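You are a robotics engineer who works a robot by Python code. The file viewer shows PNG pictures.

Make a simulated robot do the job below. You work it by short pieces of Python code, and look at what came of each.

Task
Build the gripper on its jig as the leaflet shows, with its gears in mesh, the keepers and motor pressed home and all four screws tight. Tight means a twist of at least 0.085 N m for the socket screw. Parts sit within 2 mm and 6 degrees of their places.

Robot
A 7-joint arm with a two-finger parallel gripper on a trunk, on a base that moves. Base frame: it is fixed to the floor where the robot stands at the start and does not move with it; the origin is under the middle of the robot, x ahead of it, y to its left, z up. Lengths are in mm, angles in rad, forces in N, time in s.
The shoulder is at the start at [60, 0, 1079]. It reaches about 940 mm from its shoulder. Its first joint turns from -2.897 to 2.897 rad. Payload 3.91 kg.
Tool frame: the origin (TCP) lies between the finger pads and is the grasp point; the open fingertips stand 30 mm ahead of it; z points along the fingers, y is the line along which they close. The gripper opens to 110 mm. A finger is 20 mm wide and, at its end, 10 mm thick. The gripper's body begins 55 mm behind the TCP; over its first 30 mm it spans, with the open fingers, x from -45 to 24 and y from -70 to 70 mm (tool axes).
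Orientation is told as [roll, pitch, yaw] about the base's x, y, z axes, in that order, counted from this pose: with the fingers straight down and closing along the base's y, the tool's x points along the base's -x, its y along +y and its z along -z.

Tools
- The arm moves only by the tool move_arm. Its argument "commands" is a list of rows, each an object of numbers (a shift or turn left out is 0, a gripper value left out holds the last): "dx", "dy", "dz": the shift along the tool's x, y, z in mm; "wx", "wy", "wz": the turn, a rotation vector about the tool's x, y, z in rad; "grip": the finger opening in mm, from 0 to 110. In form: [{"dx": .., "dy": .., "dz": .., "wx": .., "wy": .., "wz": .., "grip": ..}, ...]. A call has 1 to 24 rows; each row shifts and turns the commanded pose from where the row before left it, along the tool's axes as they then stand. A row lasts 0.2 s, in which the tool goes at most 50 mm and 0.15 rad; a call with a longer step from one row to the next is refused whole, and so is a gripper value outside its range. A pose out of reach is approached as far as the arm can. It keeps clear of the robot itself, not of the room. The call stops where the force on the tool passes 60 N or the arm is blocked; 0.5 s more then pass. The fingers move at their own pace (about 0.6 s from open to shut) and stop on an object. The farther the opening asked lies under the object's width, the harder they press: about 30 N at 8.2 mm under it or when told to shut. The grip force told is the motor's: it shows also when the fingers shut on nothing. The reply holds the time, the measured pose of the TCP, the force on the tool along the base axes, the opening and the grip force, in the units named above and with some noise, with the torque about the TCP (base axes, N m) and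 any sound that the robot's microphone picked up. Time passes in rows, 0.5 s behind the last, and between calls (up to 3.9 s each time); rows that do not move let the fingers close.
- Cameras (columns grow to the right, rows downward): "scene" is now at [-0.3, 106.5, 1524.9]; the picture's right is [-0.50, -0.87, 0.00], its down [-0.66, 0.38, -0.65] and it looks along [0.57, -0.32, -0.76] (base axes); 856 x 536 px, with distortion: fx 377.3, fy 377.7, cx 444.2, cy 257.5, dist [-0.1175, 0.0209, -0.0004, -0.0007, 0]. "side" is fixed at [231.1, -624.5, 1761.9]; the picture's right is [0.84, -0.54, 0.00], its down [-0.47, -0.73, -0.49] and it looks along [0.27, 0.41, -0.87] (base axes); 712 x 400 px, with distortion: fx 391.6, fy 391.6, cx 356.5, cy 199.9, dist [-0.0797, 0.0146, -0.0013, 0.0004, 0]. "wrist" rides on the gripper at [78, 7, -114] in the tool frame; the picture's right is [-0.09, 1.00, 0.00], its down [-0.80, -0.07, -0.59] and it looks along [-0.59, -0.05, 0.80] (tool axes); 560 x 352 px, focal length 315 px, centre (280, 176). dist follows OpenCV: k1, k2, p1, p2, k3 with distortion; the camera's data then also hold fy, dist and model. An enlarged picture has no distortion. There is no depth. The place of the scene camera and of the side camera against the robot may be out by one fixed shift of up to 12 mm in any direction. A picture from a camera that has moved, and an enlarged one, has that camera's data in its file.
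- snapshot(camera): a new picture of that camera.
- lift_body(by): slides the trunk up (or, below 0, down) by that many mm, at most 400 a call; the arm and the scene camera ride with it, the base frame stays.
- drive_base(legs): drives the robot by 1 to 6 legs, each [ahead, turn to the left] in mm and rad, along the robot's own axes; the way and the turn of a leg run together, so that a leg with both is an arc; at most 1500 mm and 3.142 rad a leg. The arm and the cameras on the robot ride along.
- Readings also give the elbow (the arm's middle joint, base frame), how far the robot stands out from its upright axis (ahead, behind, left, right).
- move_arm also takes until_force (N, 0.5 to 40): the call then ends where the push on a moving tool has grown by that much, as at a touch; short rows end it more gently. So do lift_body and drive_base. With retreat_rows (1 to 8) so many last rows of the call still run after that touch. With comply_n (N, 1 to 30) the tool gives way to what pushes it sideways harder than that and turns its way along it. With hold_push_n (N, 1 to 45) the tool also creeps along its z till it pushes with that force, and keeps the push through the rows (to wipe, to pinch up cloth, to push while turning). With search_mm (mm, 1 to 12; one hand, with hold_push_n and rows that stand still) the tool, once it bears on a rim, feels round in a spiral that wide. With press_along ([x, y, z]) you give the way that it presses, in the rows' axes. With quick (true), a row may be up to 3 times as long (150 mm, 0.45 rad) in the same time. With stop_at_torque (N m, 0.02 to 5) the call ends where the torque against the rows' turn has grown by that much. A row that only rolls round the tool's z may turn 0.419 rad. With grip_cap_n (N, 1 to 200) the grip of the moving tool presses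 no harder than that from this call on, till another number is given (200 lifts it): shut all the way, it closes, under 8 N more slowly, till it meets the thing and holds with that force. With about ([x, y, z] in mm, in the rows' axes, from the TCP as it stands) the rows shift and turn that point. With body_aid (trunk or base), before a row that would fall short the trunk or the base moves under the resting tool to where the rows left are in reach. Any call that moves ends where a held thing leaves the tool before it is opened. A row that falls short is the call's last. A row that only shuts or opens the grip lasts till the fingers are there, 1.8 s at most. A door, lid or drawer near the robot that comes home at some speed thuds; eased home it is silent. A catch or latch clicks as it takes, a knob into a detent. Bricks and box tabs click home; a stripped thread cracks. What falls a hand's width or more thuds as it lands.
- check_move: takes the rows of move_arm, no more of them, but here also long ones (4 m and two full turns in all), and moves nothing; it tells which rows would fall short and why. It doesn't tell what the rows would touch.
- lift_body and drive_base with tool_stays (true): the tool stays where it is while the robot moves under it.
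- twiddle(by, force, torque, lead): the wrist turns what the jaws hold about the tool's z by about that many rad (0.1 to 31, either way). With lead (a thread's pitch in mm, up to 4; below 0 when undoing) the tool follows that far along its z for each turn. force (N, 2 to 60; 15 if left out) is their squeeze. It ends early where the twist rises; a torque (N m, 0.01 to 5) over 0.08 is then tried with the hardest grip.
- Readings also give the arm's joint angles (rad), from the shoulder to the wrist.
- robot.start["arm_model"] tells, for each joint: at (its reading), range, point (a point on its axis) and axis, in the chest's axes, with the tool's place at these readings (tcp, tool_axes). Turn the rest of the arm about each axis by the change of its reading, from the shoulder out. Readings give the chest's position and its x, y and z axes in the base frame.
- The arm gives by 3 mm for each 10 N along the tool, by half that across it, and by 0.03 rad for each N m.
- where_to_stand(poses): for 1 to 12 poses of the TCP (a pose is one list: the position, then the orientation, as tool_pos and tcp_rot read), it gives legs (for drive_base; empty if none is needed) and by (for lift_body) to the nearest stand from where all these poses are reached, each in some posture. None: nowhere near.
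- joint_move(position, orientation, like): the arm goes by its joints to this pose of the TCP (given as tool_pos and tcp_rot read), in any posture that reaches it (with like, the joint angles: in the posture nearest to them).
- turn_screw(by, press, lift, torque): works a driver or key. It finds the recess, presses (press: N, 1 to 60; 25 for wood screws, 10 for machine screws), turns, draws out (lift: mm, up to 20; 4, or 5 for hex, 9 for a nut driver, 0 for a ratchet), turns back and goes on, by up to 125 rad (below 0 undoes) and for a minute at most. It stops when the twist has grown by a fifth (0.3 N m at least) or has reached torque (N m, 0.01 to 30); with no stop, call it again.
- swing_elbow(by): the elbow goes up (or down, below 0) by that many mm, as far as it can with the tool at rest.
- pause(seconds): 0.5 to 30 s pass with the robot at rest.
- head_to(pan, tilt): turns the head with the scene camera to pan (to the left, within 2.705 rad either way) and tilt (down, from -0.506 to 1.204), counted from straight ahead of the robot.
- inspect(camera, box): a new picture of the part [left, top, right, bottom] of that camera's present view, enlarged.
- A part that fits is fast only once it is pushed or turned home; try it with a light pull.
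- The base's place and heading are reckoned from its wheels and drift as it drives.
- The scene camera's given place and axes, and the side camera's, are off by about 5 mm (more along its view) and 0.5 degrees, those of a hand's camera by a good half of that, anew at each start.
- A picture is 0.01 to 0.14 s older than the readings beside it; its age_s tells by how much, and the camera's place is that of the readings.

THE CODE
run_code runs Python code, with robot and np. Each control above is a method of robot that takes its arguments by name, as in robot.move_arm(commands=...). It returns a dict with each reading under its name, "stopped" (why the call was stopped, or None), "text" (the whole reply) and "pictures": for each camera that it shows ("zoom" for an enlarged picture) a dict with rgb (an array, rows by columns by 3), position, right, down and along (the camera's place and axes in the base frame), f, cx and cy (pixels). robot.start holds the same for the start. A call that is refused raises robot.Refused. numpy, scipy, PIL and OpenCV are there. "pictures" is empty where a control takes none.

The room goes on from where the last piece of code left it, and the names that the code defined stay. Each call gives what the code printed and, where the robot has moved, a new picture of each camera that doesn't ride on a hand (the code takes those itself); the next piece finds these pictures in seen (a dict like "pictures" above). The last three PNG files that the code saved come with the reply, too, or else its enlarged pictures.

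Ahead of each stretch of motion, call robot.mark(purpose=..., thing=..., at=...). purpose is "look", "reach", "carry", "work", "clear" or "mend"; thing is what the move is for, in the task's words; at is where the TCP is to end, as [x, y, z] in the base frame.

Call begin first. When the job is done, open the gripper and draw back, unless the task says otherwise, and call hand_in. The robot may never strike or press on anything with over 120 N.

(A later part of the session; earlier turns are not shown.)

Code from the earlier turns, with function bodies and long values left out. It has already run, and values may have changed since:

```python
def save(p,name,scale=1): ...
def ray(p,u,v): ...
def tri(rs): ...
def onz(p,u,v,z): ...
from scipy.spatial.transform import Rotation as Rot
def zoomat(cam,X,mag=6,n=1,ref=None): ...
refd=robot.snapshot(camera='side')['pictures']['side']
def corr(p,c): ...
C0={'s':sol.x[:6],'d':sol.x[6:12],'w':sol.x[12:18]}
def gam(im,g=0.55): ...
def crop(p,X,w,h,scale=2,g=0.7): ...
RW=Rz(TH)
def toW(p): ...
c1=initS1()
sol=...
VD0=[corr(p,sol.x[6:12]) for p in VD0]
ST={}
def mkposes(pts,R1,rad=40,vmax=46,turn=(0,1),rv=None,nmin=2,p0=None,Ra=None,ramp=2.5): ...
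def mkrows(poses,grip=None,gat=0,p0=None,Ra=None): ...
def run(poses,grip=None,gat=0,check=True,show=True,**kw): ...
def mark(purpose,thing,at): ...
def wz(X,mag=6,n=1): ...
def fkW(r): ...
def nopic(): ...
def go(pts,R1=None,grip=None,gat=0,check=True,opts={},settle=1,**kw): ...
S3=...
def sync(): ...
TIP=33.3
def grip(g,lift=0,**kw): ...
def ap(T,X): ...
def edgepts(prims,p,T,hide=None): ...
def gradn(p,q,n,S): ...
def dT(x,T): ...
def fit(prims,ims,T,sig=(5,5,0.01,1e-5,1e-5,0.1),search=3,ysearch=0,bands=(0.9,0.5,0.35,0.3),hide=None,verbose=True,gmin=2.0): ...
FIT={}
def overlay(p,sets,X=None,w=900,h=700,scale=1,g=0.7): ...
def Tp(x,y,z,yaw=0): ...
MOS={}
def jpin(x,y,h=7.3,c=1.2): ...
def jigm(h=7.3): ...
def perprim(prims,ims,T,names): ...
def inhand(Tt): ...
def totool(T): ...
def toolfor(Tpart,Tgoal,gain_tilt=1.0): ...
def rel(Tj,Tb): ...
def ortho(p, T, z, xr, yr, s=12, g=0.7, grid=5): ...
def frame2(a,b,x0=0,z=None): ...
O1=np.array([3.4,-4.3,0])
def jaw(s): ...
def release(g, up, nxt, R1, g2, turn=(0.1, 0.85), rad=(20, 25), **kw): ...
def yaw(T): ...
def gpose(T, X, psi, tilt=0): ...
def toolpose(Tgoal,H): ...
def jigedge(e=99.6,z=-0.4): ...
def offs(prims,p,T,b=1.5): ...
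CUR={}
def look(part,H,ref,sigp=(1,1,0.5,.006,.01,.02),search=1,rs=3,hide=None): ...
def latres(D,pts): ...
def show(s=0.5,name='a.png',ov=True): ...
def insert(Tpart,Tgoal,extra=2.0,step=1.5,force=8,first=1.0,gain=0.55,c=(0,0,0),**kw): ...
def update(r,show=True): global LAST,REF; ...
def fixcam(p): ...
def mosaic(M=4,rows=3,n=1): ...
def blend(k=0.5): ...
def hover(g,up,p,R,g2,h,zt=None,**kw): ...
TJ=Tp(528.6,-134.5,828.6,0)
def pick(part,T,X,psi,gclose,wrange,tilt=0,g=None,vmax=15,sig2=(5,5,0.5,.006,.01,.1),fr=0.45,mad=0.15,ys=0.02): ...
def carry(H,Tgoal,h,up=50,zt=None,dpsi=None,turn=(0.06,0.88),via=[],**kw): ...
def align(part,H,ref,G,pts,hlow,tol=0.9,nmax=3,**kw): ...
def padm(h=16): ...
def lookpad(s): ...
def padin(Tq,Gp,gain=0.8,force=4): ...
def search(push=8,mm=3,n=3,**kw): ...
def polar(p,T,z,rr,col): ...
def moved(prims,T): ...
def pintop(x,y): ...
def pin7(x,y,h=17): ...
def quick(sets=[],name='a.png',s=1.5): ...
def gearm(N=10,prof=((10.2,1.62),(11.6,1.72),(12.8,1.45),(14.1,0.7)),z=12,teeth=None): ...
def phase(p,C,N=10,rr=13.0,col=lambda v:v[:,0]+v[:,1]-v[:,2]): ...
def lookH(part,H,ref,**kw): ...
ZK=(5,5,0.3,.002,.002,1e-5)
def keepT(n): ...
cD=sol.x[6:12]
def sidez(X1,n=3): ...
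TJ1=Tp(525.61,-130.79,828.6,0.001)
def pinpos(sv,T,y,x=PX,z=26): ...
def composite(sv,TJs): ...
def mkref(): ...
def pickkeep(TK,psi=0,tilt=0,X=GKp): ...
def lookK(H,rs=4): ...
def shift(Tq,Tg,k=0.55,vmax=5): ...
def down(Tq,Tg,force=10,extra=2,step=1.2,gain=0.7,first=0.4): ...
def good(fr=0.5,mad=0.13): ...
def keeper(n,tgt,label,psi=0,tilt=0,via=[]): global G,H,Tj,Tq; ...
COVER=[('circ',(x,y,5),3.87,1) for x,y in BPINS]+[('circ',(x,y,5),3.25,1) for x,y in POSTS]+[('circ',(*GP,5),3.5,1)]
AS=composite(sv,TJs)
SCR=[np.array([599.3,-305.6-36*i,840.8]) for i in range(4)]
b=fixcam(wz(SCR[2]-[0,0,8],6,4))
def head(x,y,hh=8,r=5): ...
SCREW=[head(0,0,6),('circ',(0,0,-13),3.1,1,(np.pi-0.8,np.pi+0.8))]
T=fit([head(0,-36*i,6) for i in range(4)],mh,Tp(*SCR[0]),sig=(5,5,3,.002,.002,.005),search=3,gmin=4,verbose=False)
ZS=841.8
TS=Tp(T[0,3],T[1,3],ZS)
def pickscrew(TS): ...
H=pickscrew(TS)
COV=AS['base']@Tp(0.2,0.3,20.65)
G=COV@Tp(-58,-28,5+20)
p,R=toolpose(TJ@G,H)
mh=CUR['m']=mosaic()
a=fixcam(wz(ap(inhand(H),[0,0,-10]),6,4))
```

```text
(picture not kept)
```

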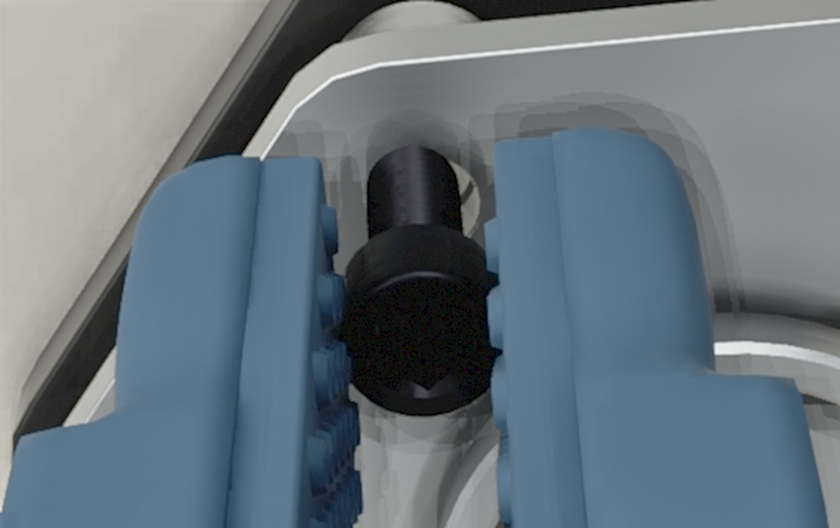

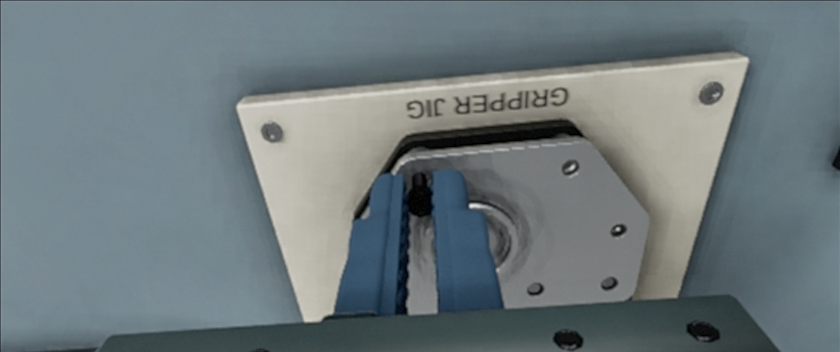

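```python
def scrm(L,side=True):
    pr=[('circ',(0,0,-0.3),4.85,1,(-0.7,0.7)),('circ',(0,0,-5.8),4.95,0,(np.pi-0.9,np.pi-0.6)),('circ',(0,0,-5.8),4.95,0,(np.pi+0.6,np.pi+0.9)),('circ',(0,0,-6-L+0.5),2.95,1,(np.pi-1.3,np.pi+1.3))]
    return pr
a.pop('open',None);a.pop('_m',None)
Tq=fit(scrm(12)[:3],a,inhand(H),sig=(1,1,0.2,.002,.002,1e-5),search=1,gmin=2)
for L in (10,11,12,13,14,16):print(L,offs(scrm(L)[3:],a,Tq,1.5))
Tc=fit(COVER+moved(jigedge(),np.linalg.inv(COV)),mh,TJ@COV,sig=(5,5,1,.004,.004,.005),search=4)
print('cover holes',offs(COVER,mh,Tc,0.6))
print('head top from hole',ap(np.linalg.inv(Tc),Tq[:3,3])-[-58,-28,5])
save(overlay(a,[(scrm(12),Tq),(COVER,Tc)],ap(Tq,[0,0,-8]),800,700,2.2,0.5),'a.png')
```

```text
fit [ 469.18 -162.47  875.55] rpy [0.0002, 0.0005, -0.0005] n 120/120 mad 0.013 sd [0.1  0.03 0.18 2.   2.   0.01]
10 [(0.8, 40, 24)]
11 [(0.8, 40, 31)]
12 [(1.02, 40, 32)]
13 [(0.78, 40, 27)]
14 [(0.53, 40, 23)]
16 [(-0.35, 40, 19)]
  fit [ 527.88 -133.58  850.25] rpy [-0.0064, -0.0036, 0.0097] n 239/279 mad 0.054 sd [0.03 0.03 0.05 0.53 1.02 0.42]
cover holes [(0.01, 40, 77), (0.04, 23, 74), None, None, (0.02, 40, 66), (0.04, 40, 48), (0.41, 32, 4), None, None]
head top from hole [-0.88 -0.48 20.34]
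at 227 s; pictures: a.png
```

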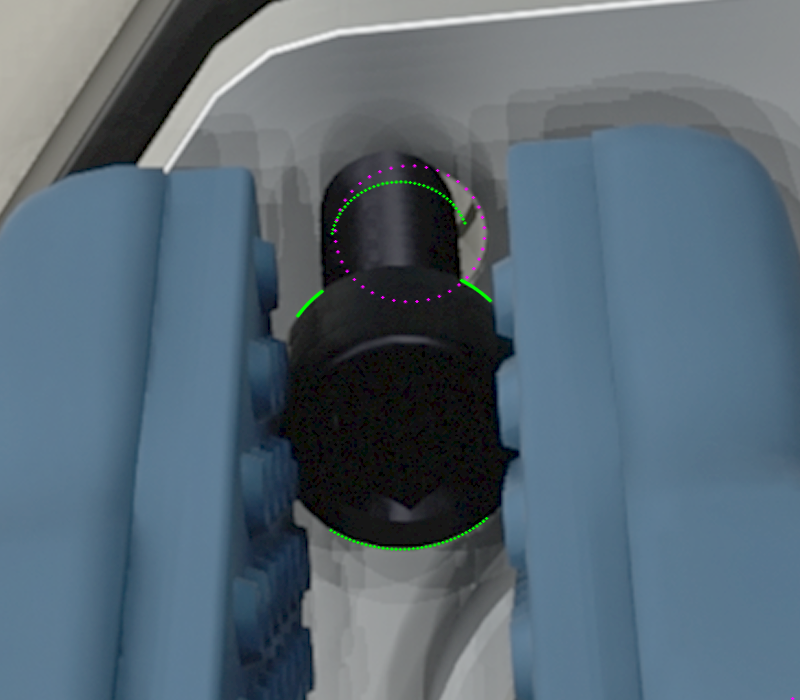

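```python
s_=zoomat('side',RW.T@(Tq[:3,3]-O1-[0,0,10]),6,3,refd);s_=corr(toW(corr(s_,C0['d'])),cD)
rs_=robot.snapshot(camera='scene')['pictures']['scene'];c_=toW(zoomat('scene',RW.T@(Tq[:3,3]-[0,0,10]),6,2,rs_))
save(np.hstack([crop(s_,Tq[:3,3]-O1-[0,0,10],650,550,3.5,0.6),crop(c_,Tq[:3,3]-[0,0,10],650,550,2.5,0.6)]),'a.png')
```

```text
at 227 s; pictures: a.png
```

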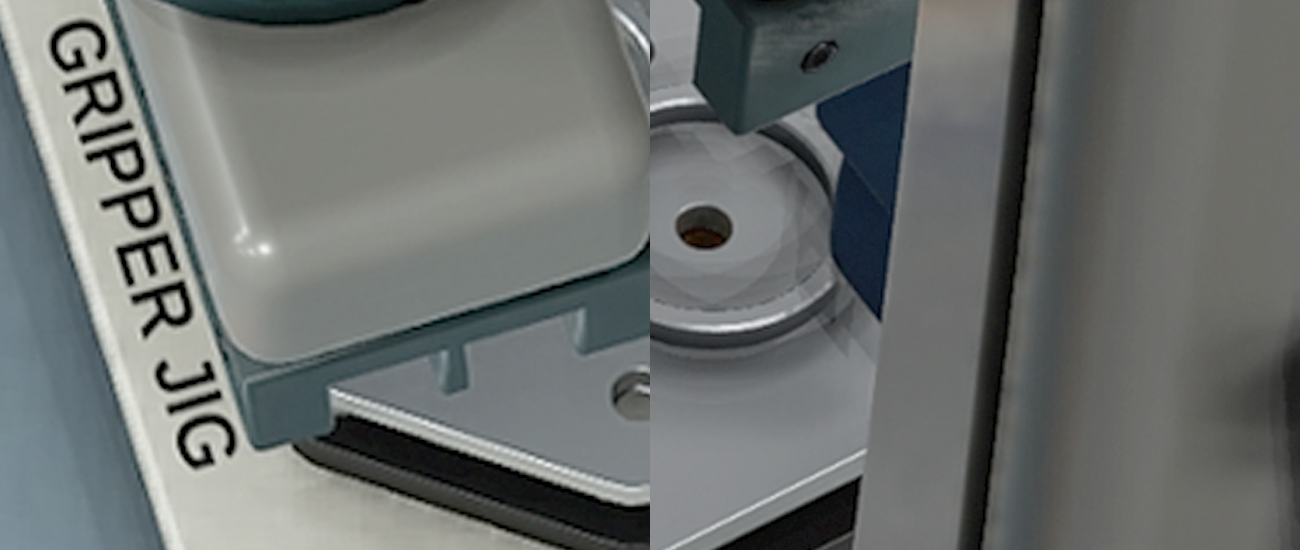

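```python
def screwlook(hole,L=14,show_=True):
    global H
    mh=CUR['m']=mosaic();a=fixcam(wz(ap(inhand(H),[0,0,-10]),6,3));nopic()
    Tq=fit(scrm(L)[:3],a,inhand(H),sig=(1,1,0.2,.002,.002,1e-5),search=1,gmin=2,verbose=False)
    Tt=fit(scrm(L)[3:],a,Tq,sig=(2,2,0.001,1e-5,1e-5,1e-5),search=1.5,gmin=3,verbose=False)
    Tc=fit(COVER+moved(jigedge(),np.linalg.inv(COV)),mh,TJ@COV,sig=(5,5,1,.004,.004,.005),search=4,verbose=False);good(0.4)
    hw=ap(Tc,[*hole,5]);dh=Tq[:3,3]-hw;dt=Tt[:3,3]-hw;print('  head from hole',dh,'tip',dt[:2],'in hand',totool(Tq)[:3,3])
    if show_: save(overlay(a,[(scrm(L)[:3],Tq),(COVER,Tc),(scrm(L)[3:],Tt)],ap(Tq,[0,0,-8]),600,500,1.6,0.5),'a.png')
    CUR.update(Tq=Tq,Tj=Tc);return dh,dt
sync();r=go([ST['p']+[0.6,0.7,0.3]],ST['cR'],check=False)
dh,dt=screwlook((-58,-28))
```

```text
t228.0 p=[ 470.1 -161.   905.6] rpy=[0.001, 0.0, 0.0] F=[ 0.2 -0.1 -0.1] T=[-0.01  0.03  0.02] open 8.1 gf 30 | err [2.3 0.4 1.1] [-0.  0.  0.]
  head from hole [ 1.19  1.   21.41] tip [0.73 0.51] in hand [-1.96 -0.4  28.67]
at 228 s; pictures: scene, side, n.png, a.png
```

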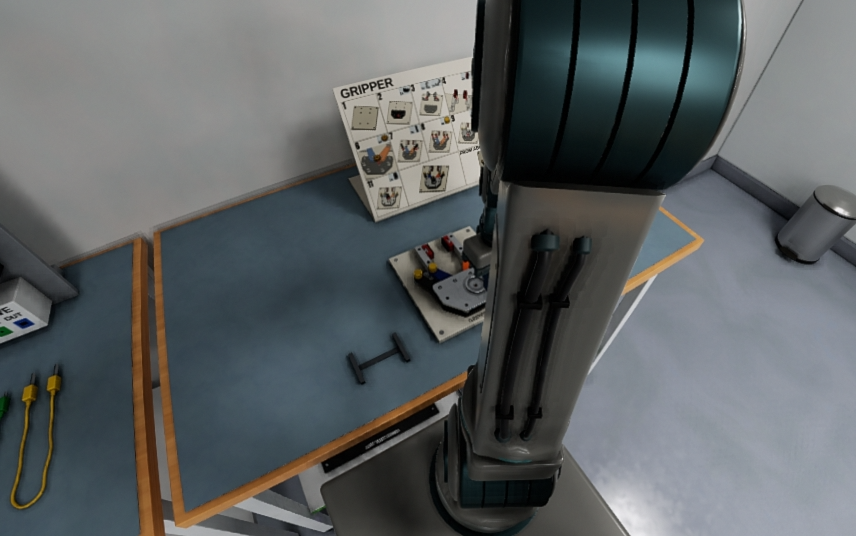

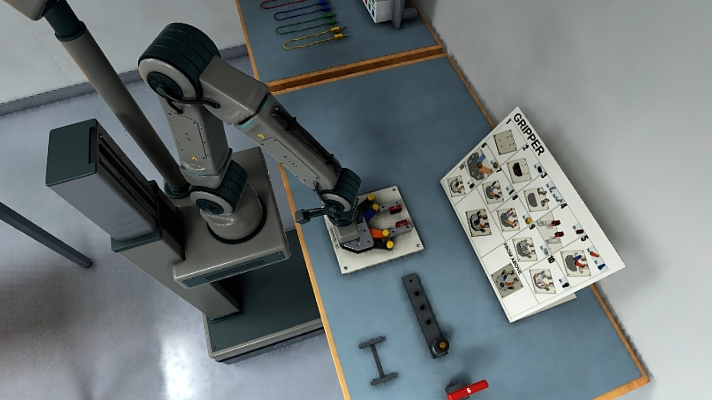

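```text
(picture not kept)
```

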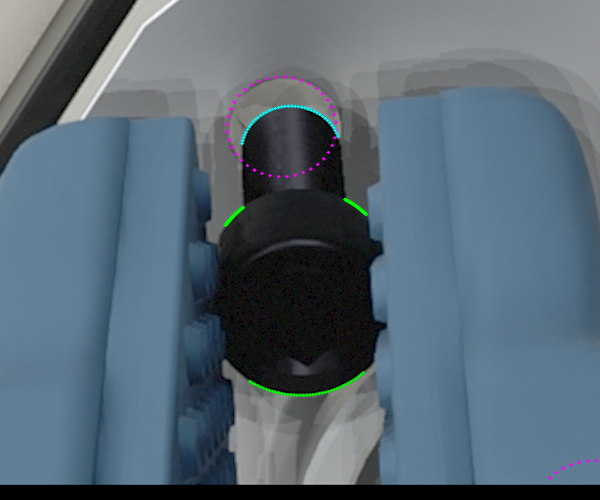

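```python
r=search(6,2.5)
dh,dt=screwlook((-58,-28))
```

```text
t235.1 p=[ 469.2 -163.1  893.2] rpy=[0.009, -0.0, 0.002] F=[1.5 1.5 0.3] T=[ 0.05 -0.04 -0.01] open 8.1 gf 30 | err [  1.4  -1.7 -11.4] [ 7. -0.  2.]
   >> ['the tool went since the first touch: [-0.7, -0.8, -0.2]', 'stopped in row 3: it sank and bears again, or is held from two sides; the commanded pose is now the measured one']
  head from hole [0.55 0.06 9.95] tip [ 2.86 -0.42] in hand [-1.84 -0.41 28.67]
at 235 s; pictures: scene, side, n.png, a.png
```

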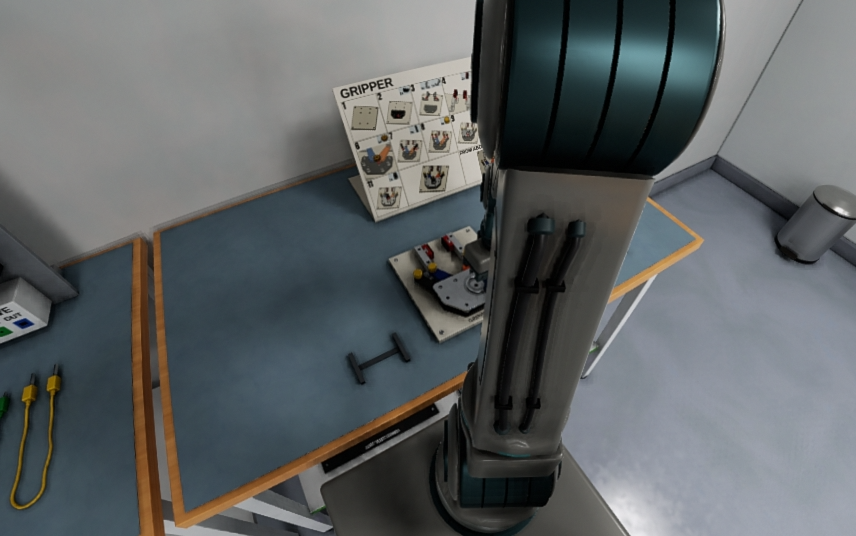

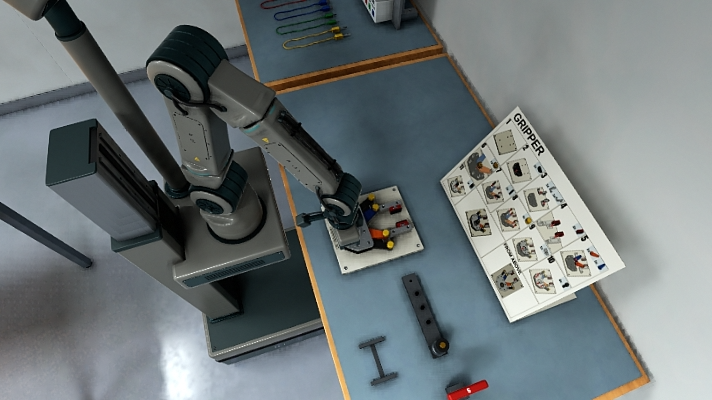

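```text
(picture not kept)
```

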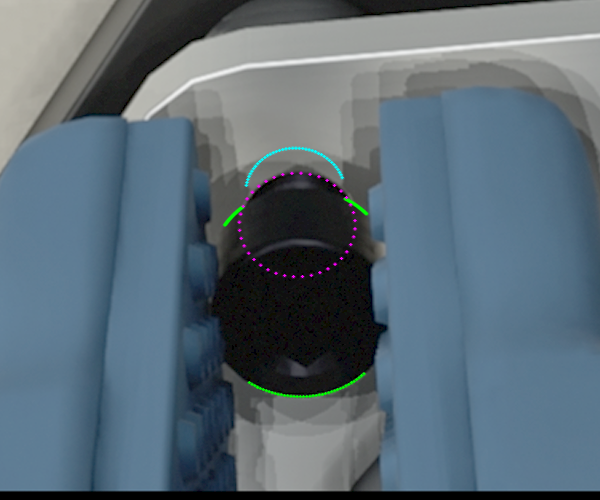

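```python
def letgo(g,up,nxt,R1,g2,rise=0.8,**kw):
    ps=mkposes([ST['cp']+[0,0,up]]+list(nxt),R1,**kw);ps=[(ST['cp']+[0,0,rise],ST['cR'])]*2+[(p+[0,0,rise]*np.array(i==0),R) for i,(p,R) in enumerate(ps)]+[ps[-1]]
    rows=mkrows(ps);rows[0]['grip']=float(g);rows[min(7,len(rows)-1)]['grip']=float(g2)
    c=robot.check_move(commands=rows[:24])
    if 'every row' not in c['text']: raise RuntimeError(c['text'])
    for i in range(0,len(rows),24):
        r=robot.move_arm(commands=rows[i:i+24]);ST['cp'],ST['cR']=ps[min(i+24,len(rows))-1];update(r)
        if r['stopped']:break
    return r
def pickscrew(TS):
    mh=CUR['m']=mosaic();TS=fit(SCREW,mh,TS,sig=ZK,search=4,gmin=4,verbose=False);good(0.5)
    blend(0.5);p,R=gpose(TS,[0,0,-4.9],0);p=p+[0,0.3,0]
    r=go([p],R,vmax=8,grip=19)
    mh=CUR['m']=mosaic();TS=fit(SCREW,mh,TS,sig=ZK,search=2,gmin=4,verbose=False);good(0.5)
    e=ST['R'].T@(ap(TS,[0,0,-4.9])-ST['p'])-[-0.8,-0.3,TIP];print('  grasp point off by',e)
    if abs(e[0])>4 or abs(e[1])>1.6 or e[2]>1.2:
        sync();go([ST['p']+ST['R']@(e*[0.3,0.5 if abs(e[1])>1.6 else 0,0.7 if e[2]>1.2 else 0])],ST['cR'],check=False,settle=0)
    r=grip(0);assert 7<r['opening']<11
    a=fixcam(wz(TS[:3,3],6,3));nopic();TS=fit(scrm(14)[:3],a,TS,sig=(2,2,0.2,.002,.002,1e-5),search=1.5,gmin=2,verbose=False);H=totool(TS);print('  in hand',H[:3,3]);return H
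def screw(i,hole,label):
    global H
    TS=Tp(599.2,-303.7-36*i,ZS);p,R=gpose(TS,[0,0,-4.9],0)
    mark('reach',label,p)
    r=letgo(18,40,[np.r_[p[:2],925],p+[0,0,17]],R,22,rad=[15,18],turn=(0.1,0.8));assert not r['stopped']
    H=pickscrew(TS)
    G=COV@Tp(*hole,5+20);G[:3,:3]=np.eye(3)
    mark('carry',label,toolpose(TJ@G@Tp(0,0,-10),H)[0])
    p,R=toolpose(TJ@G,H)
    r=go([ST['cp']+[0,0,20],ST['cp']+[0,0,62],p+[0,0,30],p+[0,0,5.5]],R,rad=[1,18,12],vmax=40)
    return screwlook(hole)
dh,dt=screw(1,(-28,-50),'second screw')
```

```text
t237.7 p=[ 598.3 -340.6  888.4] rpy=[-0.0, -0.002, 0.002] F=[-0.4  1.   0.1] T=[ 0.02 -0.05 -0.01] open 22.1 gf 0 | err [-0.1 -0.9  1.2] [-0. -2.  2.]
t239.0 p=[ 598.5 -340.5  871. ] rpy=[-0.0, -0.001, 0.003] F=[-0.3  0.1 -0.6] T=[-0.   -0.03  0.02] open 19.4 gf 0 | err [-0.4  0.   1. ] [-0. -1.  3.]
  grasp point off by [0.16 0.47 1.12]
t239.6 p=[ 598.5 -340.6  870.7] rpy=[0.0, -0.001, 0.003] F=[-0.3 -0.7  0.1] T=[-0.01 -0.01  0.02] open 8.5 gf 30 | err [-0.4 -0.   0.7] [ 0. -1.  3.]
  in hand [ 0.84  1.2  29.23]
t241.8 p=[ 502.3 -185.1  911. ] rpy=[0.0, -0.001, 0.003] F=[ 0.4  0.6 -1. ] T=[-0.   -0.03 -0.01] open 8.5 gf 30 | err [0.4 0.3 2.1] [-0. -1. -0.]
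  head from hole [ 1.44  0.05 28.03] tip [ 1.73 -0.25] in hand [-0.2   0.69 29.2 ]
at 242 s; pictures: scene, side, n.png, a.png
```

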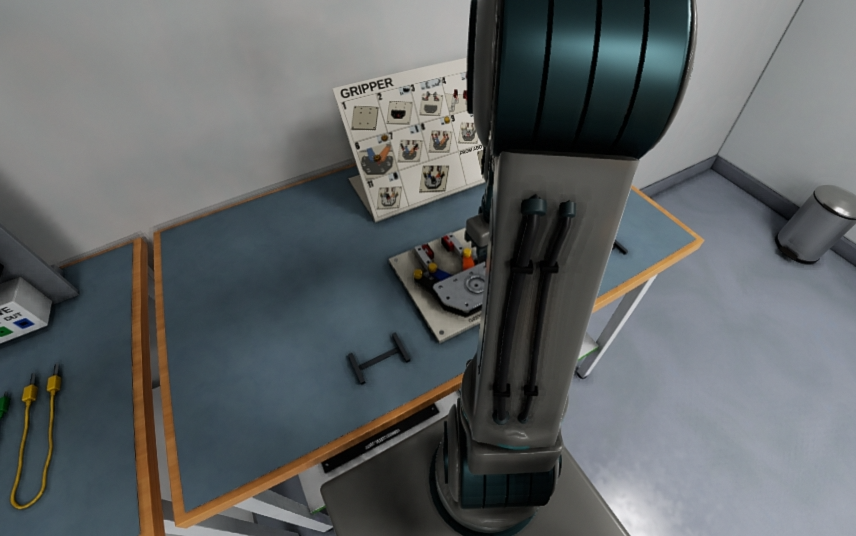

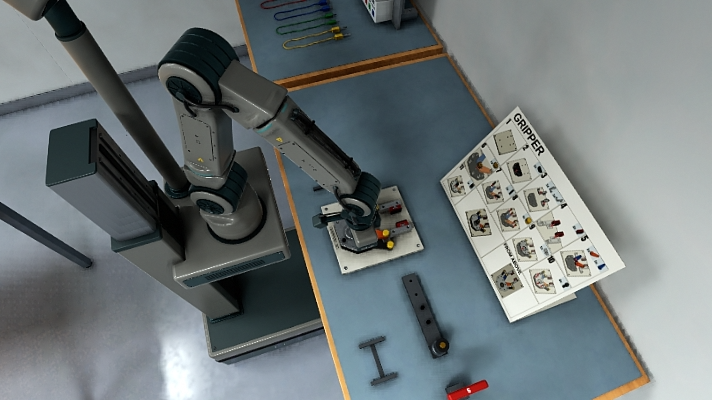

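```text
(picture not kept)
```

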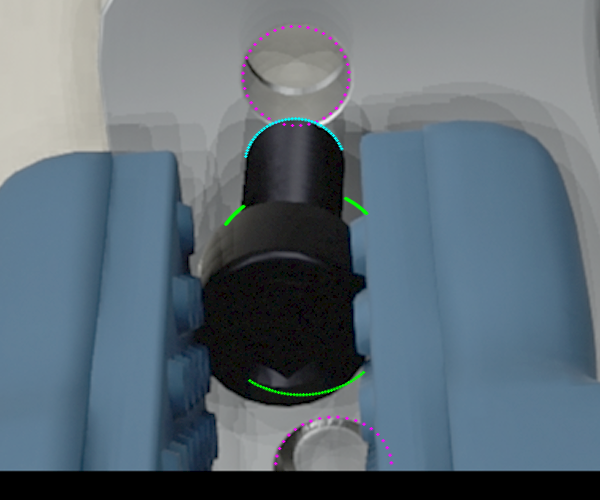

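```python
H[:3,3]=[-1.1,-0.35,29.1]
def screwin(hole,dh,dt):
    if dh[2]>23.5 or np.linalg.norm(dt[:2])>1.2:
        blend(0.7);go([ST['p']+[-0.8*dt[0],-0.8*dt[1],-(dh[2]-22)]],ST['cR'],vmax=4,check=False)
        dh,dt=screwlook(hole)
    sync();p=ST['p']+[-0.4*dt[0],-0.4*dt[1],0];h=dh[2]-10
    r=run([(p-[0,0,z],ST['R']) for z in np.arange(0.3,h+1.5,1.1)],check=False,until_force=4);sync()
    dh,dt=screwlook(hole)
    if dh[2]>12:
        r=search(6,2.5);dh,dt=screwlook(hole)
    return dh
dh=screwin((-28,-50),dh,dt)
quick(name='b.png')
```

```text
t243.0 p=[ 501.5 -185.2  903.8] rpy=[-0.001, -0.001, 0.003] F=[ 0.3 -0.4 -0.7] T=[-0.01  0.02  0.01] open 8.5 gf 30 | err [ 0.6 -0.3 -1.2] [-1.  0. -0.]
  head from hole [ 1.16 -0.39 20.29] tip [0.58 0.15] in hand [-0.93 -0.2  29.19]
t245.6 p=[ 501.6 -184.6  894.5] rpy=[-0.0, -0.001, 0.002] F=[ 0.1 -0.4  0.9] T=[-0.01 -0.02  0.03] open 8.5 gf 30 | err [0.3 0.6 2. ] [ 0. -0. -1.]
   >> ['stopped in row 11: the force on the tool changed by as much as was asked']
  head from hole [ 0.15 -0.06 11.03] tip [ 2.31 -0.61] in hand [-0.09 -0.26 29.24]
at 246 s; pictures: scene, side, n.png, a.png, b.png
```

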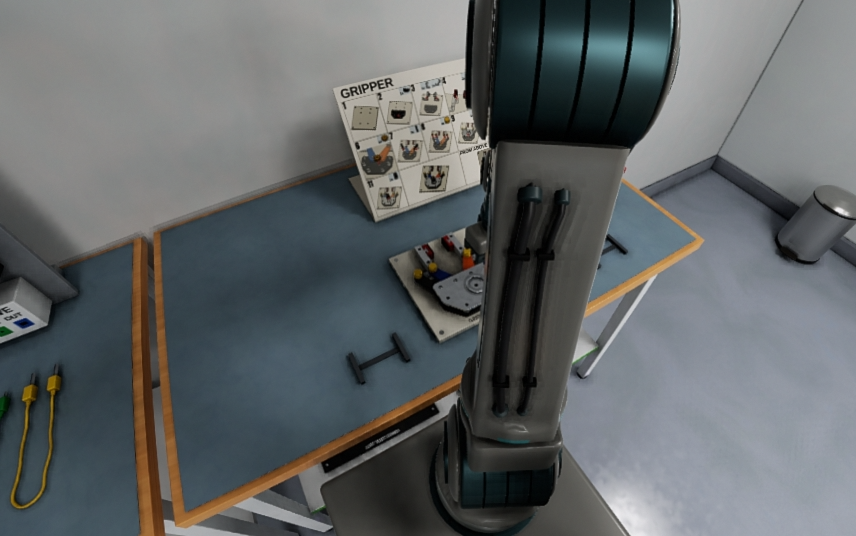

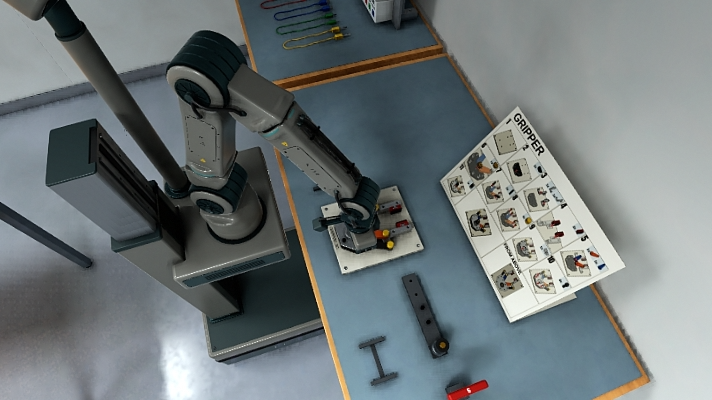

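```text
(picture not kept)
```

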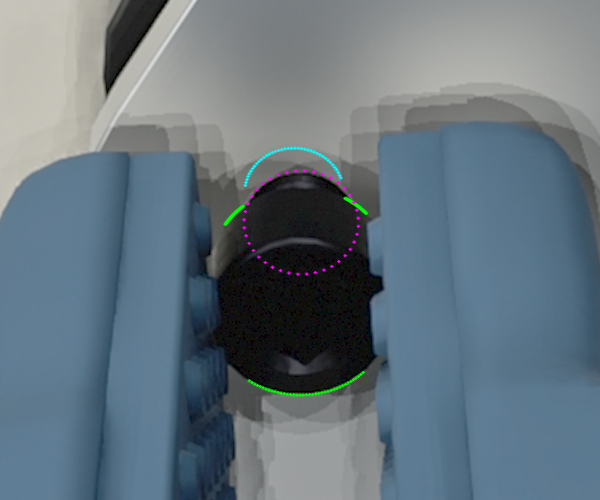

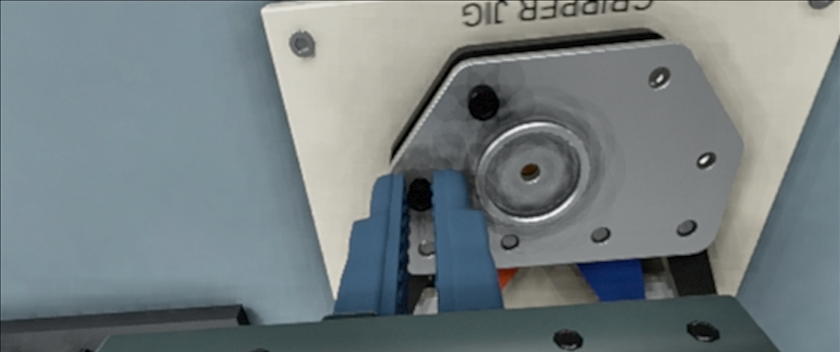

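```python
def pickscrew(TS):
    mh=CUR['m']=mosaic();TS=fit(SCREW,mh,TS,sig=ZK,search=4,gmin=4,verbose=False);good(0.5)
    blend(0.5);p,R=gpose(TS,[0,0,-5.3],0);p=p+[0,0.3,0]
    r=go([p],R,vmax=8,grip=19)
    mh=CUR['m']=mosaic();TS=fit(SCREW,mh,TS,sig=ZK,search=2,gmin=4,verbose=False);good(0.5)
    e=ST['R'].T@(ap(TS,[0,0,-5.3])-ST['p'])-[-0.8,-0.3,TIP];print('  grasp point off by',e)
    if abs(e[0])>4 or abs(e[1])>1.6 or e[2]>1.5:
        sync();go([ST['p']+ST['R']@(e*[0.3,0.5 if abs(e[1])>1.6 else 0,0.7 if e[2]>1.5 else 0])],ST['cR'],check=False,settle=0)
    H=totool(TS);H[1,3]=-0.35
    r=grip(0);assert 7<r['opening']<11
    return H
dh,dt=screw(2,(-28,50),'third screw')
dh=screwin((-28,50),dh,dt)
quick(name='b.png')
```

```text
t248.5 p=[ 598.5 -377.9  889.2] rpy=[-0.004, 0.004, 0.002] F=[-0.4 -0.2 -0.9] T=[ 0.05  0.   -0.02] open 22.3 gf 0 | err [ 0.1 -2.2  2. ] [-4.  4.  2.]
t249.8 p=[ 598.5 -375.8  869.1] rpy=[0.003, 0.0, 0.001] F=[-0.2  0.1  0.3] T=[ 0.01 -0.02 -0.03] open 19.1 gf 0 | err [-0.9 -0.2 -0.6] [3. 0. 1.]
  grasp point off by [ 0.8  -0.71 -0.45]
t250.4 p=[ 598.5 -375.8  869.1] rpy=[0.003, 0.0, 0.002] F=[ 0.3 -0.5 -0.1] T=[0.01 0.01 0.02] open 8.3 gf 30 | err [-1.  -0.2 -0.6] [3. 0. 2.]
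t253.4 p=[501.3 -81.1 907.5] rpy=[0.004, 0.0, 0.001] F=[ 0.7 -0.1  0. ] T=[-0.02  0.    0.03] open 8.3 gf 30 | err [1.2 2.8 0.2] [ 1. -0. -0.]
  head from hole [ 2.13  3.46 23.81] tip [1.73 3.16] in hand [-0.79 -0.33 27.52]
t254.3 p=[499.4 -84.1 902.9] rpy=[0.003, 0.001, 0.002] F=[-0.3  0.4  0.8] T=[0.04 0.01 0.03] open 8.3 gf 30 | err [-0.5 -0.5 -2.8] [-0.  0.  0.]
  head from hole [ 0.52  0.45 19.7 ] tip [0.13 0.12] in hand [-0.8  -0.32 27.51]
t256.8 p=[498.9 -84.  894.9] rpy=[0.003, 0.001, 0.003] F=[-0.3 -0.8 -0.3] T=[ 0.01  0.01 -0.01] open 8.3 gf 30 | err [-0.4  0.2  2.2] [-0.  0.  1.]
  head from hole [ 0.69  0.13 11.27] tip [2.76 0.52] in hand [-0.83 -0.34 27.57]
at 257 s; pictures: scene, side, n.png, a.png, b.png
```

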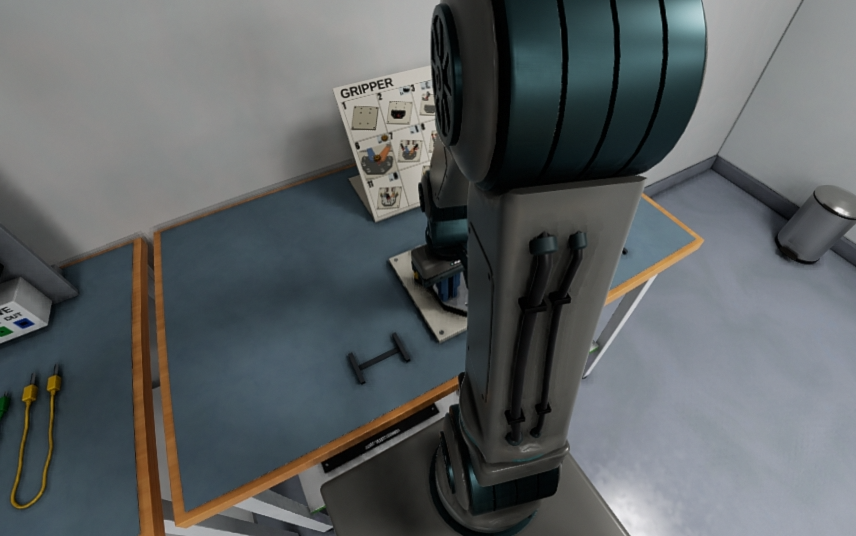

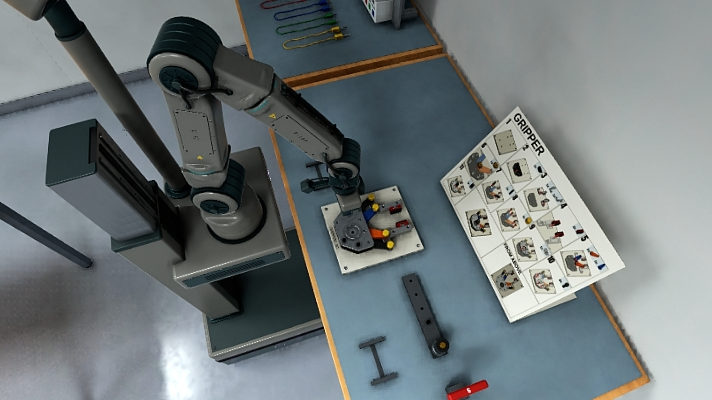

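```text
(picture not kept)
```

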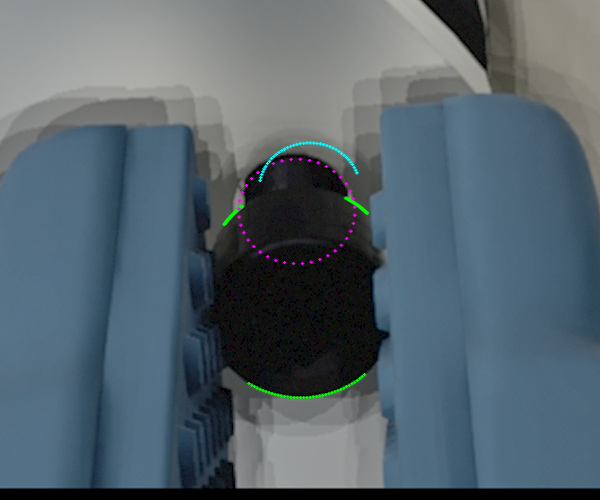

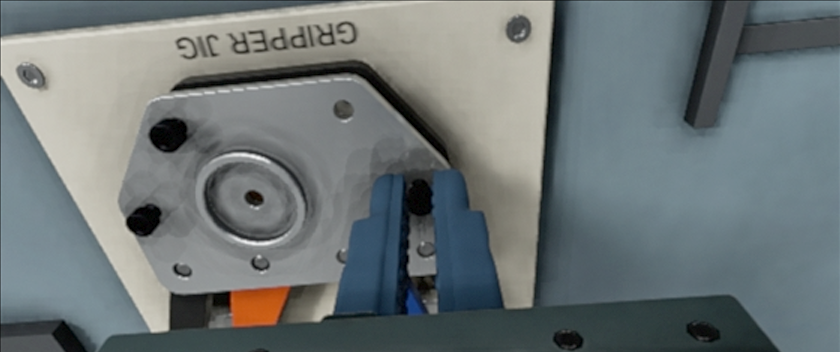

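```python
dh,dt=screw(3,(-58,28),'fourth screw')
dh=screwin((-58,28),dh,dt)
quick(name='b.png')
```

```text
t260.1 p=[ 600.6 -411.5  886.8] rpy=[-0.003, 0.0, 0.003] F=[ 0.3  1.  -0.4] T=[ 0.01 -0.03  0.03] open 22.4 gf 0 | err [ 2.2  0.2 -0.4] [-3. -0.  3.]
t261.4 p=[ 596.3 -412.8  869.9] rpy=[-0.003, -0.0, -0.006] F=[-0.3 -0.8  0.4] T=[ 0.01 -0.01 -0.02] open 19.3 gf 0 | err [-1.5 -0.7  0.3] [-3. -0. -6.]
  grasp point off by [-1.18  0.49  0.44]
t262.4 p=[ 596.4 -412.9  869.8] rpy=[-0.003, -0.0, -0.006] F=[0.1 0.  0.3] T=[ 0.04  0.02 -0.02] open 8.1 gf 30 | err [-1.5 -0.7  0.2] [-3. -0. -6.]
t265.4 p=[ 467.6 -104.1  905.9] rpy=[-0.003, -0.0, -0.006] F=[-0.4 -0.2 -0.4] T=[ 0.    0.   -0.01] open 8.1 gf 30 | err [-0.7  1.9 -2.3] [ 0. -1.  1.]
  head from hole [ 1.24  2.32 21.7 ] tip [0.79 3.18] in hand [-2.81 -0.22 28.51]
t266.1 p=[ 466.1 -107.9  907.5] rpy=[-0.003, -0.001, -0.006] F=[ 0.6 -0.4 -0.9] T=[ 0.02  0.03 -0.02] open 8.1 gf 30 | err [-0.9 -1.2  1.3] [-0. -1. -1.]
  head from hole [-0.27 -1.2  21.84] tip [-0.7  -0.37] in hand [-2.8  -0.23 28.52]
t269.0 p=[ 466.8 -106.8  895.4] rpy=[0.001, -0.001, -0.005] F=[ 0.9  2.7 -0.4] T=[ 0.09 -0.01  0.04] open 8.1 gf 30 | err [0.4 0.9 0.3] [ 4. -0.  1.]
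  head from hole [-0.72 -0.52 11.55] tip [-2.45 -0.36] in hand [-1.45 -0.96 28.45]
at 269 s; pictures: scene, side, n.png, a.png, b.png
```

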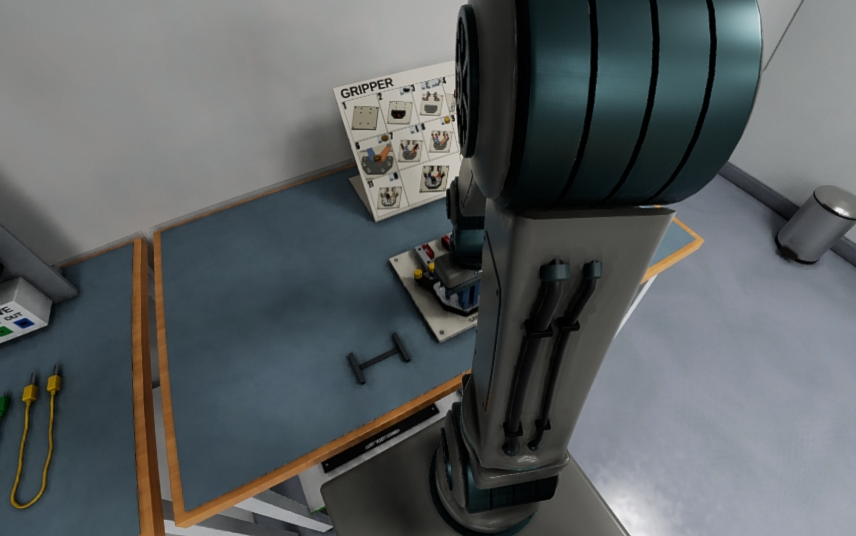

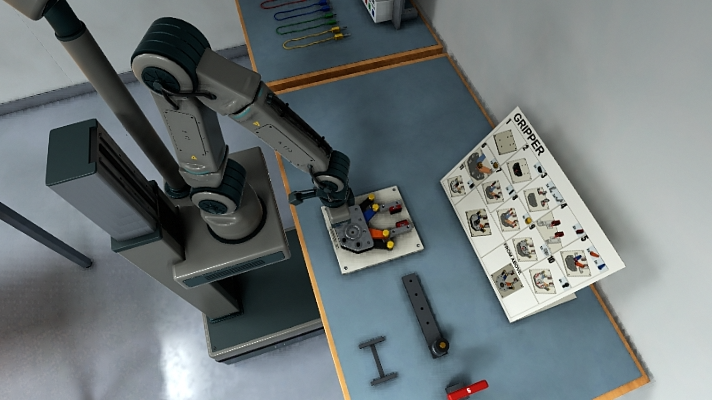

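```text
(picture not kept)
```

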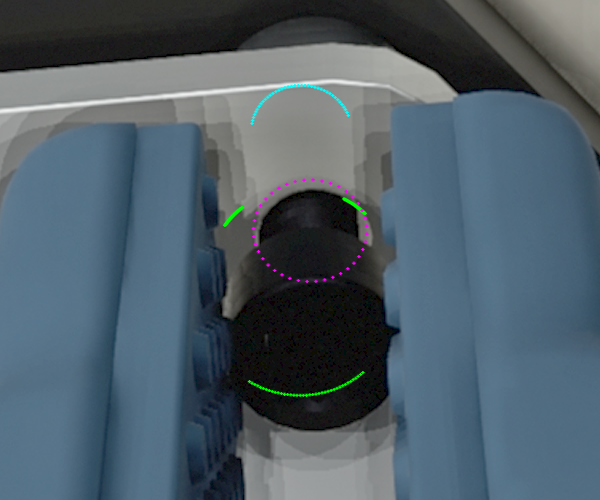

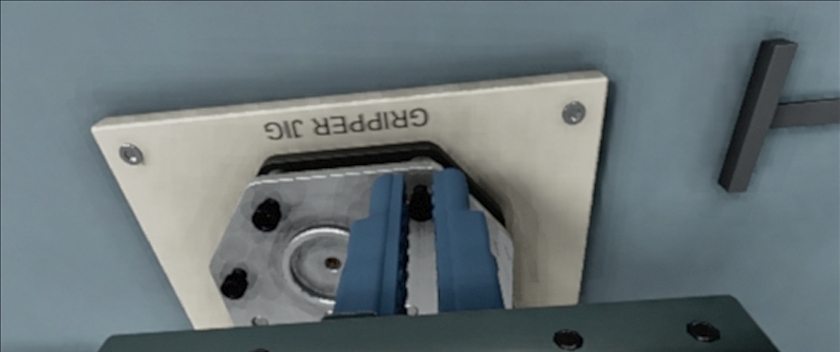

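```python
def s3(k): return corr(corr(toW(S3[k]),c1),sol.x[12:18])
pk=s3('key');pr_=s3('rack');pd=VD0[15];pm=VD0[14]
for p,n in ((pk,'a.png'),(pd,'b.png')): save(gam(p['rgb'],0.75),n,1.5)
T=fit(jigedge(),[s3('jigF'),s3('jigN')],TJ1,sig=(2,2,0.05,1e-4,1e-4,.003),search=1)
```

```text
fit [ 525.22 -131.09  828.62] rpy [-0.0, -0.0, 0.0012] n 172/236 mad 0.017 sd [0.05 0.03 0.05 0.1  0.1  0.32]
at 269 s; pictures: a.png, b.png
```

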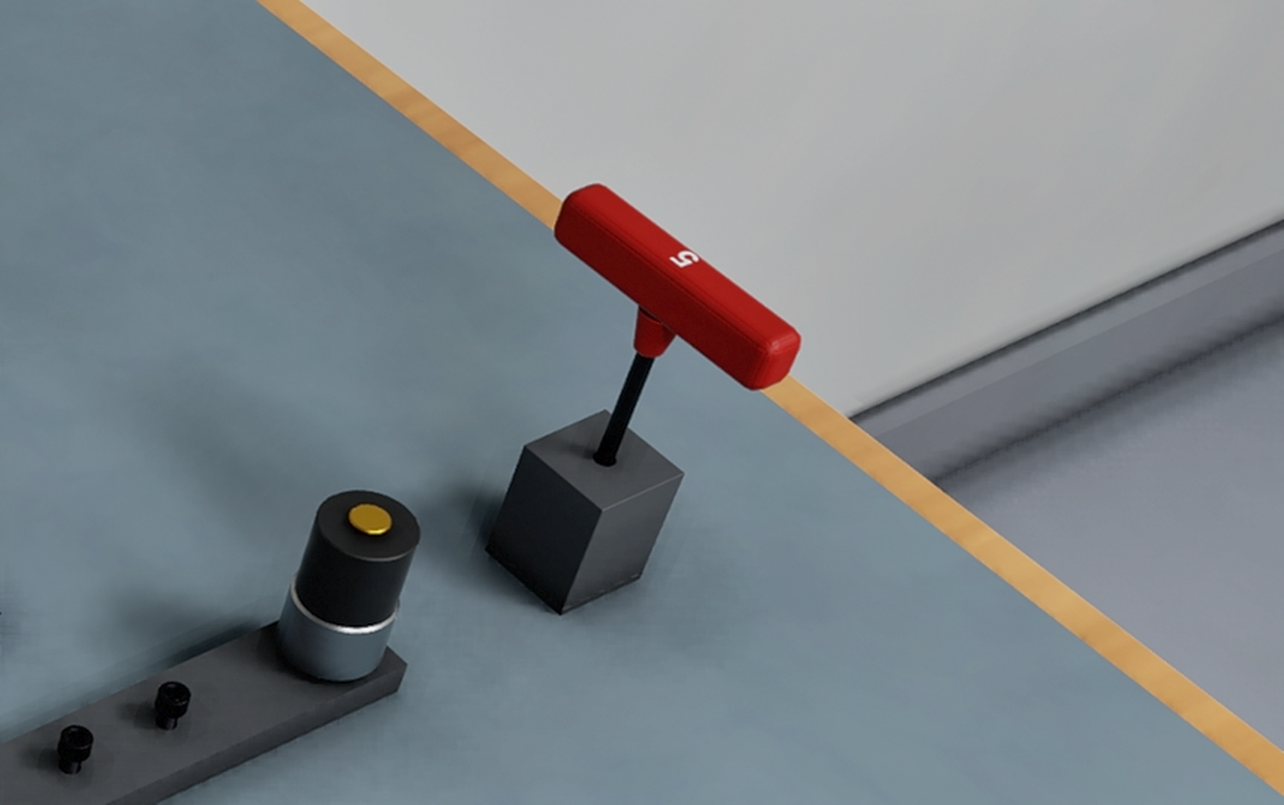

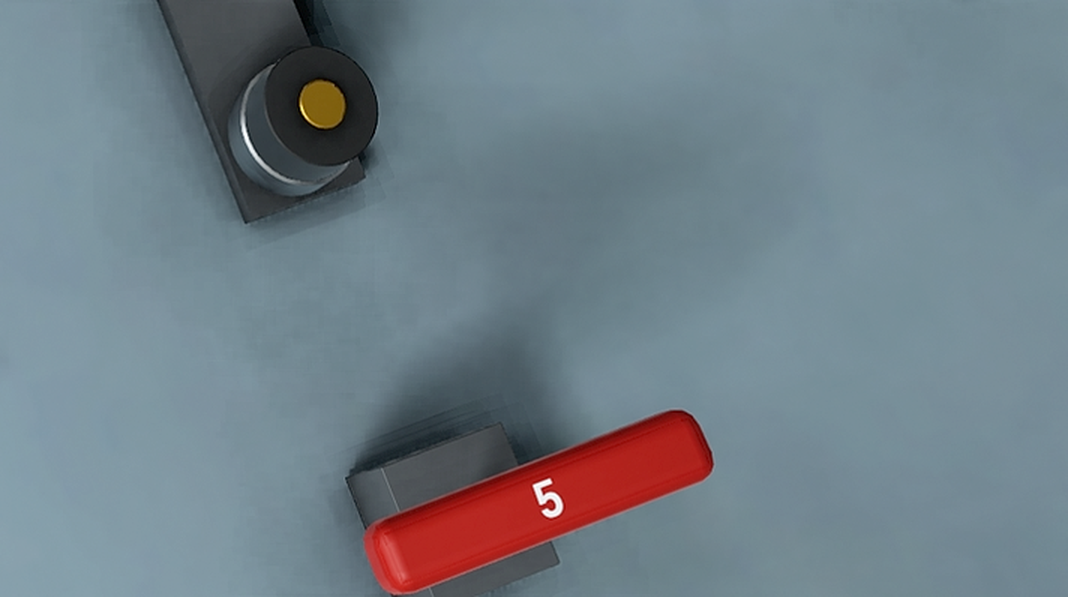

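```python
def tt(a,b): 
    X,e=tri([ray(pk,a[0]/1.5,a[1]/1.5),ray(pd,b[0]/1.5,b[1]/1.5)]);return X,np.round(e[0],2)
print('5',tt((684,259),(548,499)))
print('block far-left top',tt((524,447),(502,423)),'near-left top',tt((601,510),(384,468)),'far-right top',tt((606,410),(559,562)),'near-left bottom',tt((561,614),(346,478)))
print('motor cap',tt((370,518),(323,104)))
zb=tt((601,510),(384,468))[0][2]
print('hole',onz(pk,604/1.5,459/1.5,zb),'near right',onz(pk,683/1.5,474/1.5,zb))
def onaxis(p,u,v,c):
    o,d=ray(p,u/1.5,v/1.5);t=((np.array(c)-o[:2])@d[:2])/(d[:2]@d[:2]);return o+t*d
kc=onz(pk,604/1.5,459/1.5,zb)[:2]
print('collar bottom',onaxis(pk,647,349,kc),'collar top',onaxis(pk,659,313,kc))
def rbox(a,b,z0,z1,r):
    S=Rot.random(60,random_state=0).apply([0,0,1]);S=np.vstack([S,np.eye(3),-np.eye(3)]);an=np.linspace(0,2*np.pi,24,endpoint=False)
    S=np.vstack([S,np.c_[np.cos(an),np.sin(an),0*an],np.c_[0*an,np.cos(an),np.sin(an)],np.c_[np.cos(an),0*an,np.sin(an)]])
    return np.vstack([np.array([x*(a-r),y*(b-r),z])+r*S for x in(-1,1) for y in(-1,1) for z in(z0+r,z1-r)])
X5=tt((684,259),(548,499))[0];res_=[]
for a_ in (45,46):
  for b_ in (9,10,11):
    for h_ in (18,20,22):
        T=fit([('hull',rbox(a_,b_,-h_,0,5),0,0)],[pk,pd],Tp(kc[0],kc[1],X5[2]),sig=(3,3,1,.01,.01,.1),search=1,bands=(1.5,0.9,0.6),verbose=False,gmin=6);res_.append((int((abs(FIT['e'])<0.25).sum()),a_,b_,h_,T[:3,3],Rot.from_matrix(T[:3,:3]).as_euler('xyz')))
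for r_ in sorted(res_,key=lambda x:-x[0])[:3]:print(r_)
```

```text
5 (array([ 595.87, -570.84,  938.88]), np.float64(0.23))
block far-left top (array([ 613.  , -554.29,  860.62]), np.float64(0.13)) near-left top (array([ 579.93, -554.35,  861.05]), np.float64(0.03)) far-right top (array([ 612.51, -587.34,  861.72]), np.float64(0.06)) near-left bottom (array([ 579.07, -554.04,  817.68]), np.float64(0.04))
motor cap (array([ 596.  , -470.9 ,  883.05]), np.float64(0.11))
hole [ 596.45 -571.41  861.05] near right [ 579.61 -587.57  861.05]
collar bottom [ 596.69 -571.25  904.67] collar top [ 597.22 -570.92  918.1 ]
(38, 45, 9, 18, array([ 598.38, -569.84,  939.86]), array([ 0., -0.,  0.]))
(37, 45, 11, 18, array([ 598.88, -573.96,  938.02]), array([-0.,  0.,  0.]))
(36, 46, 10, 22, array([ 594.97, -568.94,  938.52]), array([ 0.  , -0.  ,  0.01]))
at 269 s; pictures: none, as the robot has not moved
```

```python
sync();mark('clear','fourth screw',ST['p']+[0,0,70])
r=grip(18)
r=robot.lift_body(by=70);ST['cp']=ST['cp']+[0,0,70];update(r)
TKY=Tp(599.5,-573.4,938.9);GKY=[0,0,-25]
p,R=gpose(TKY,GKY,0);mark('reach','T-handle hex key',p)
r=go([p+[0,0,55],p+[0,0,38]],R,rad=12,grip=36,gat=2)
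mh=MOS['key']=mosaic()
KH=[('hull',rbox(45,9,-18,0,5),0,0)]
save(overlay(mh,[(KH,TKY)],None,1120,528,0.5),'a.png')
```

```text
t269.6 p=[ 466.3 -107.4  894.8] rpy=[-0.001, -0.0, -0.006] F=[-0.  -0.7 -0.1] T=[0. 0. 0.] open 18.3 gf 0 | err [-0.5 -0.6 -0.7] [-2.  1. -1.]
t271.0 p=[ 466.1 -108.3  964.3] rpy=[-0.001, 0.0, -0.005] F=[ 0.4 -0.1  0.3] T=[-0.04  0.03  0.  ] open 18.3 gf 0 | err [-0.7 -1.5 -1.1] [-2.  1.  0.]
t274.1 p=[ 596.  -574.9  986.1] rpy=[0.0, -0.0, -0.005] F=[-0.2 -0.7 -0.6] T=[-0.02 -0.01  0.01] open 36.4 gf 0 | err [-2.7 -1.5  0.9] [ 0. -0. -5.]
at 274 s; pictures: scene, side, n.png, a.png
```

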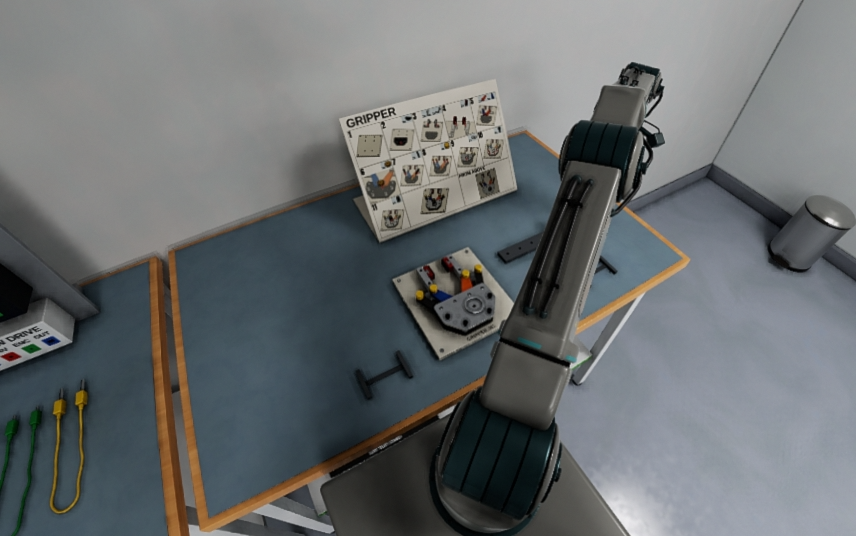

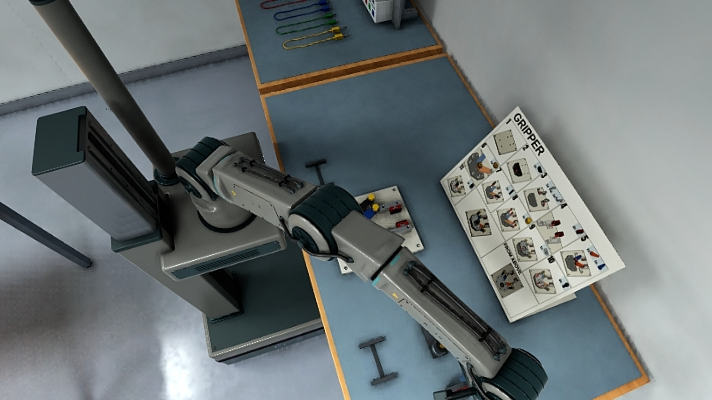

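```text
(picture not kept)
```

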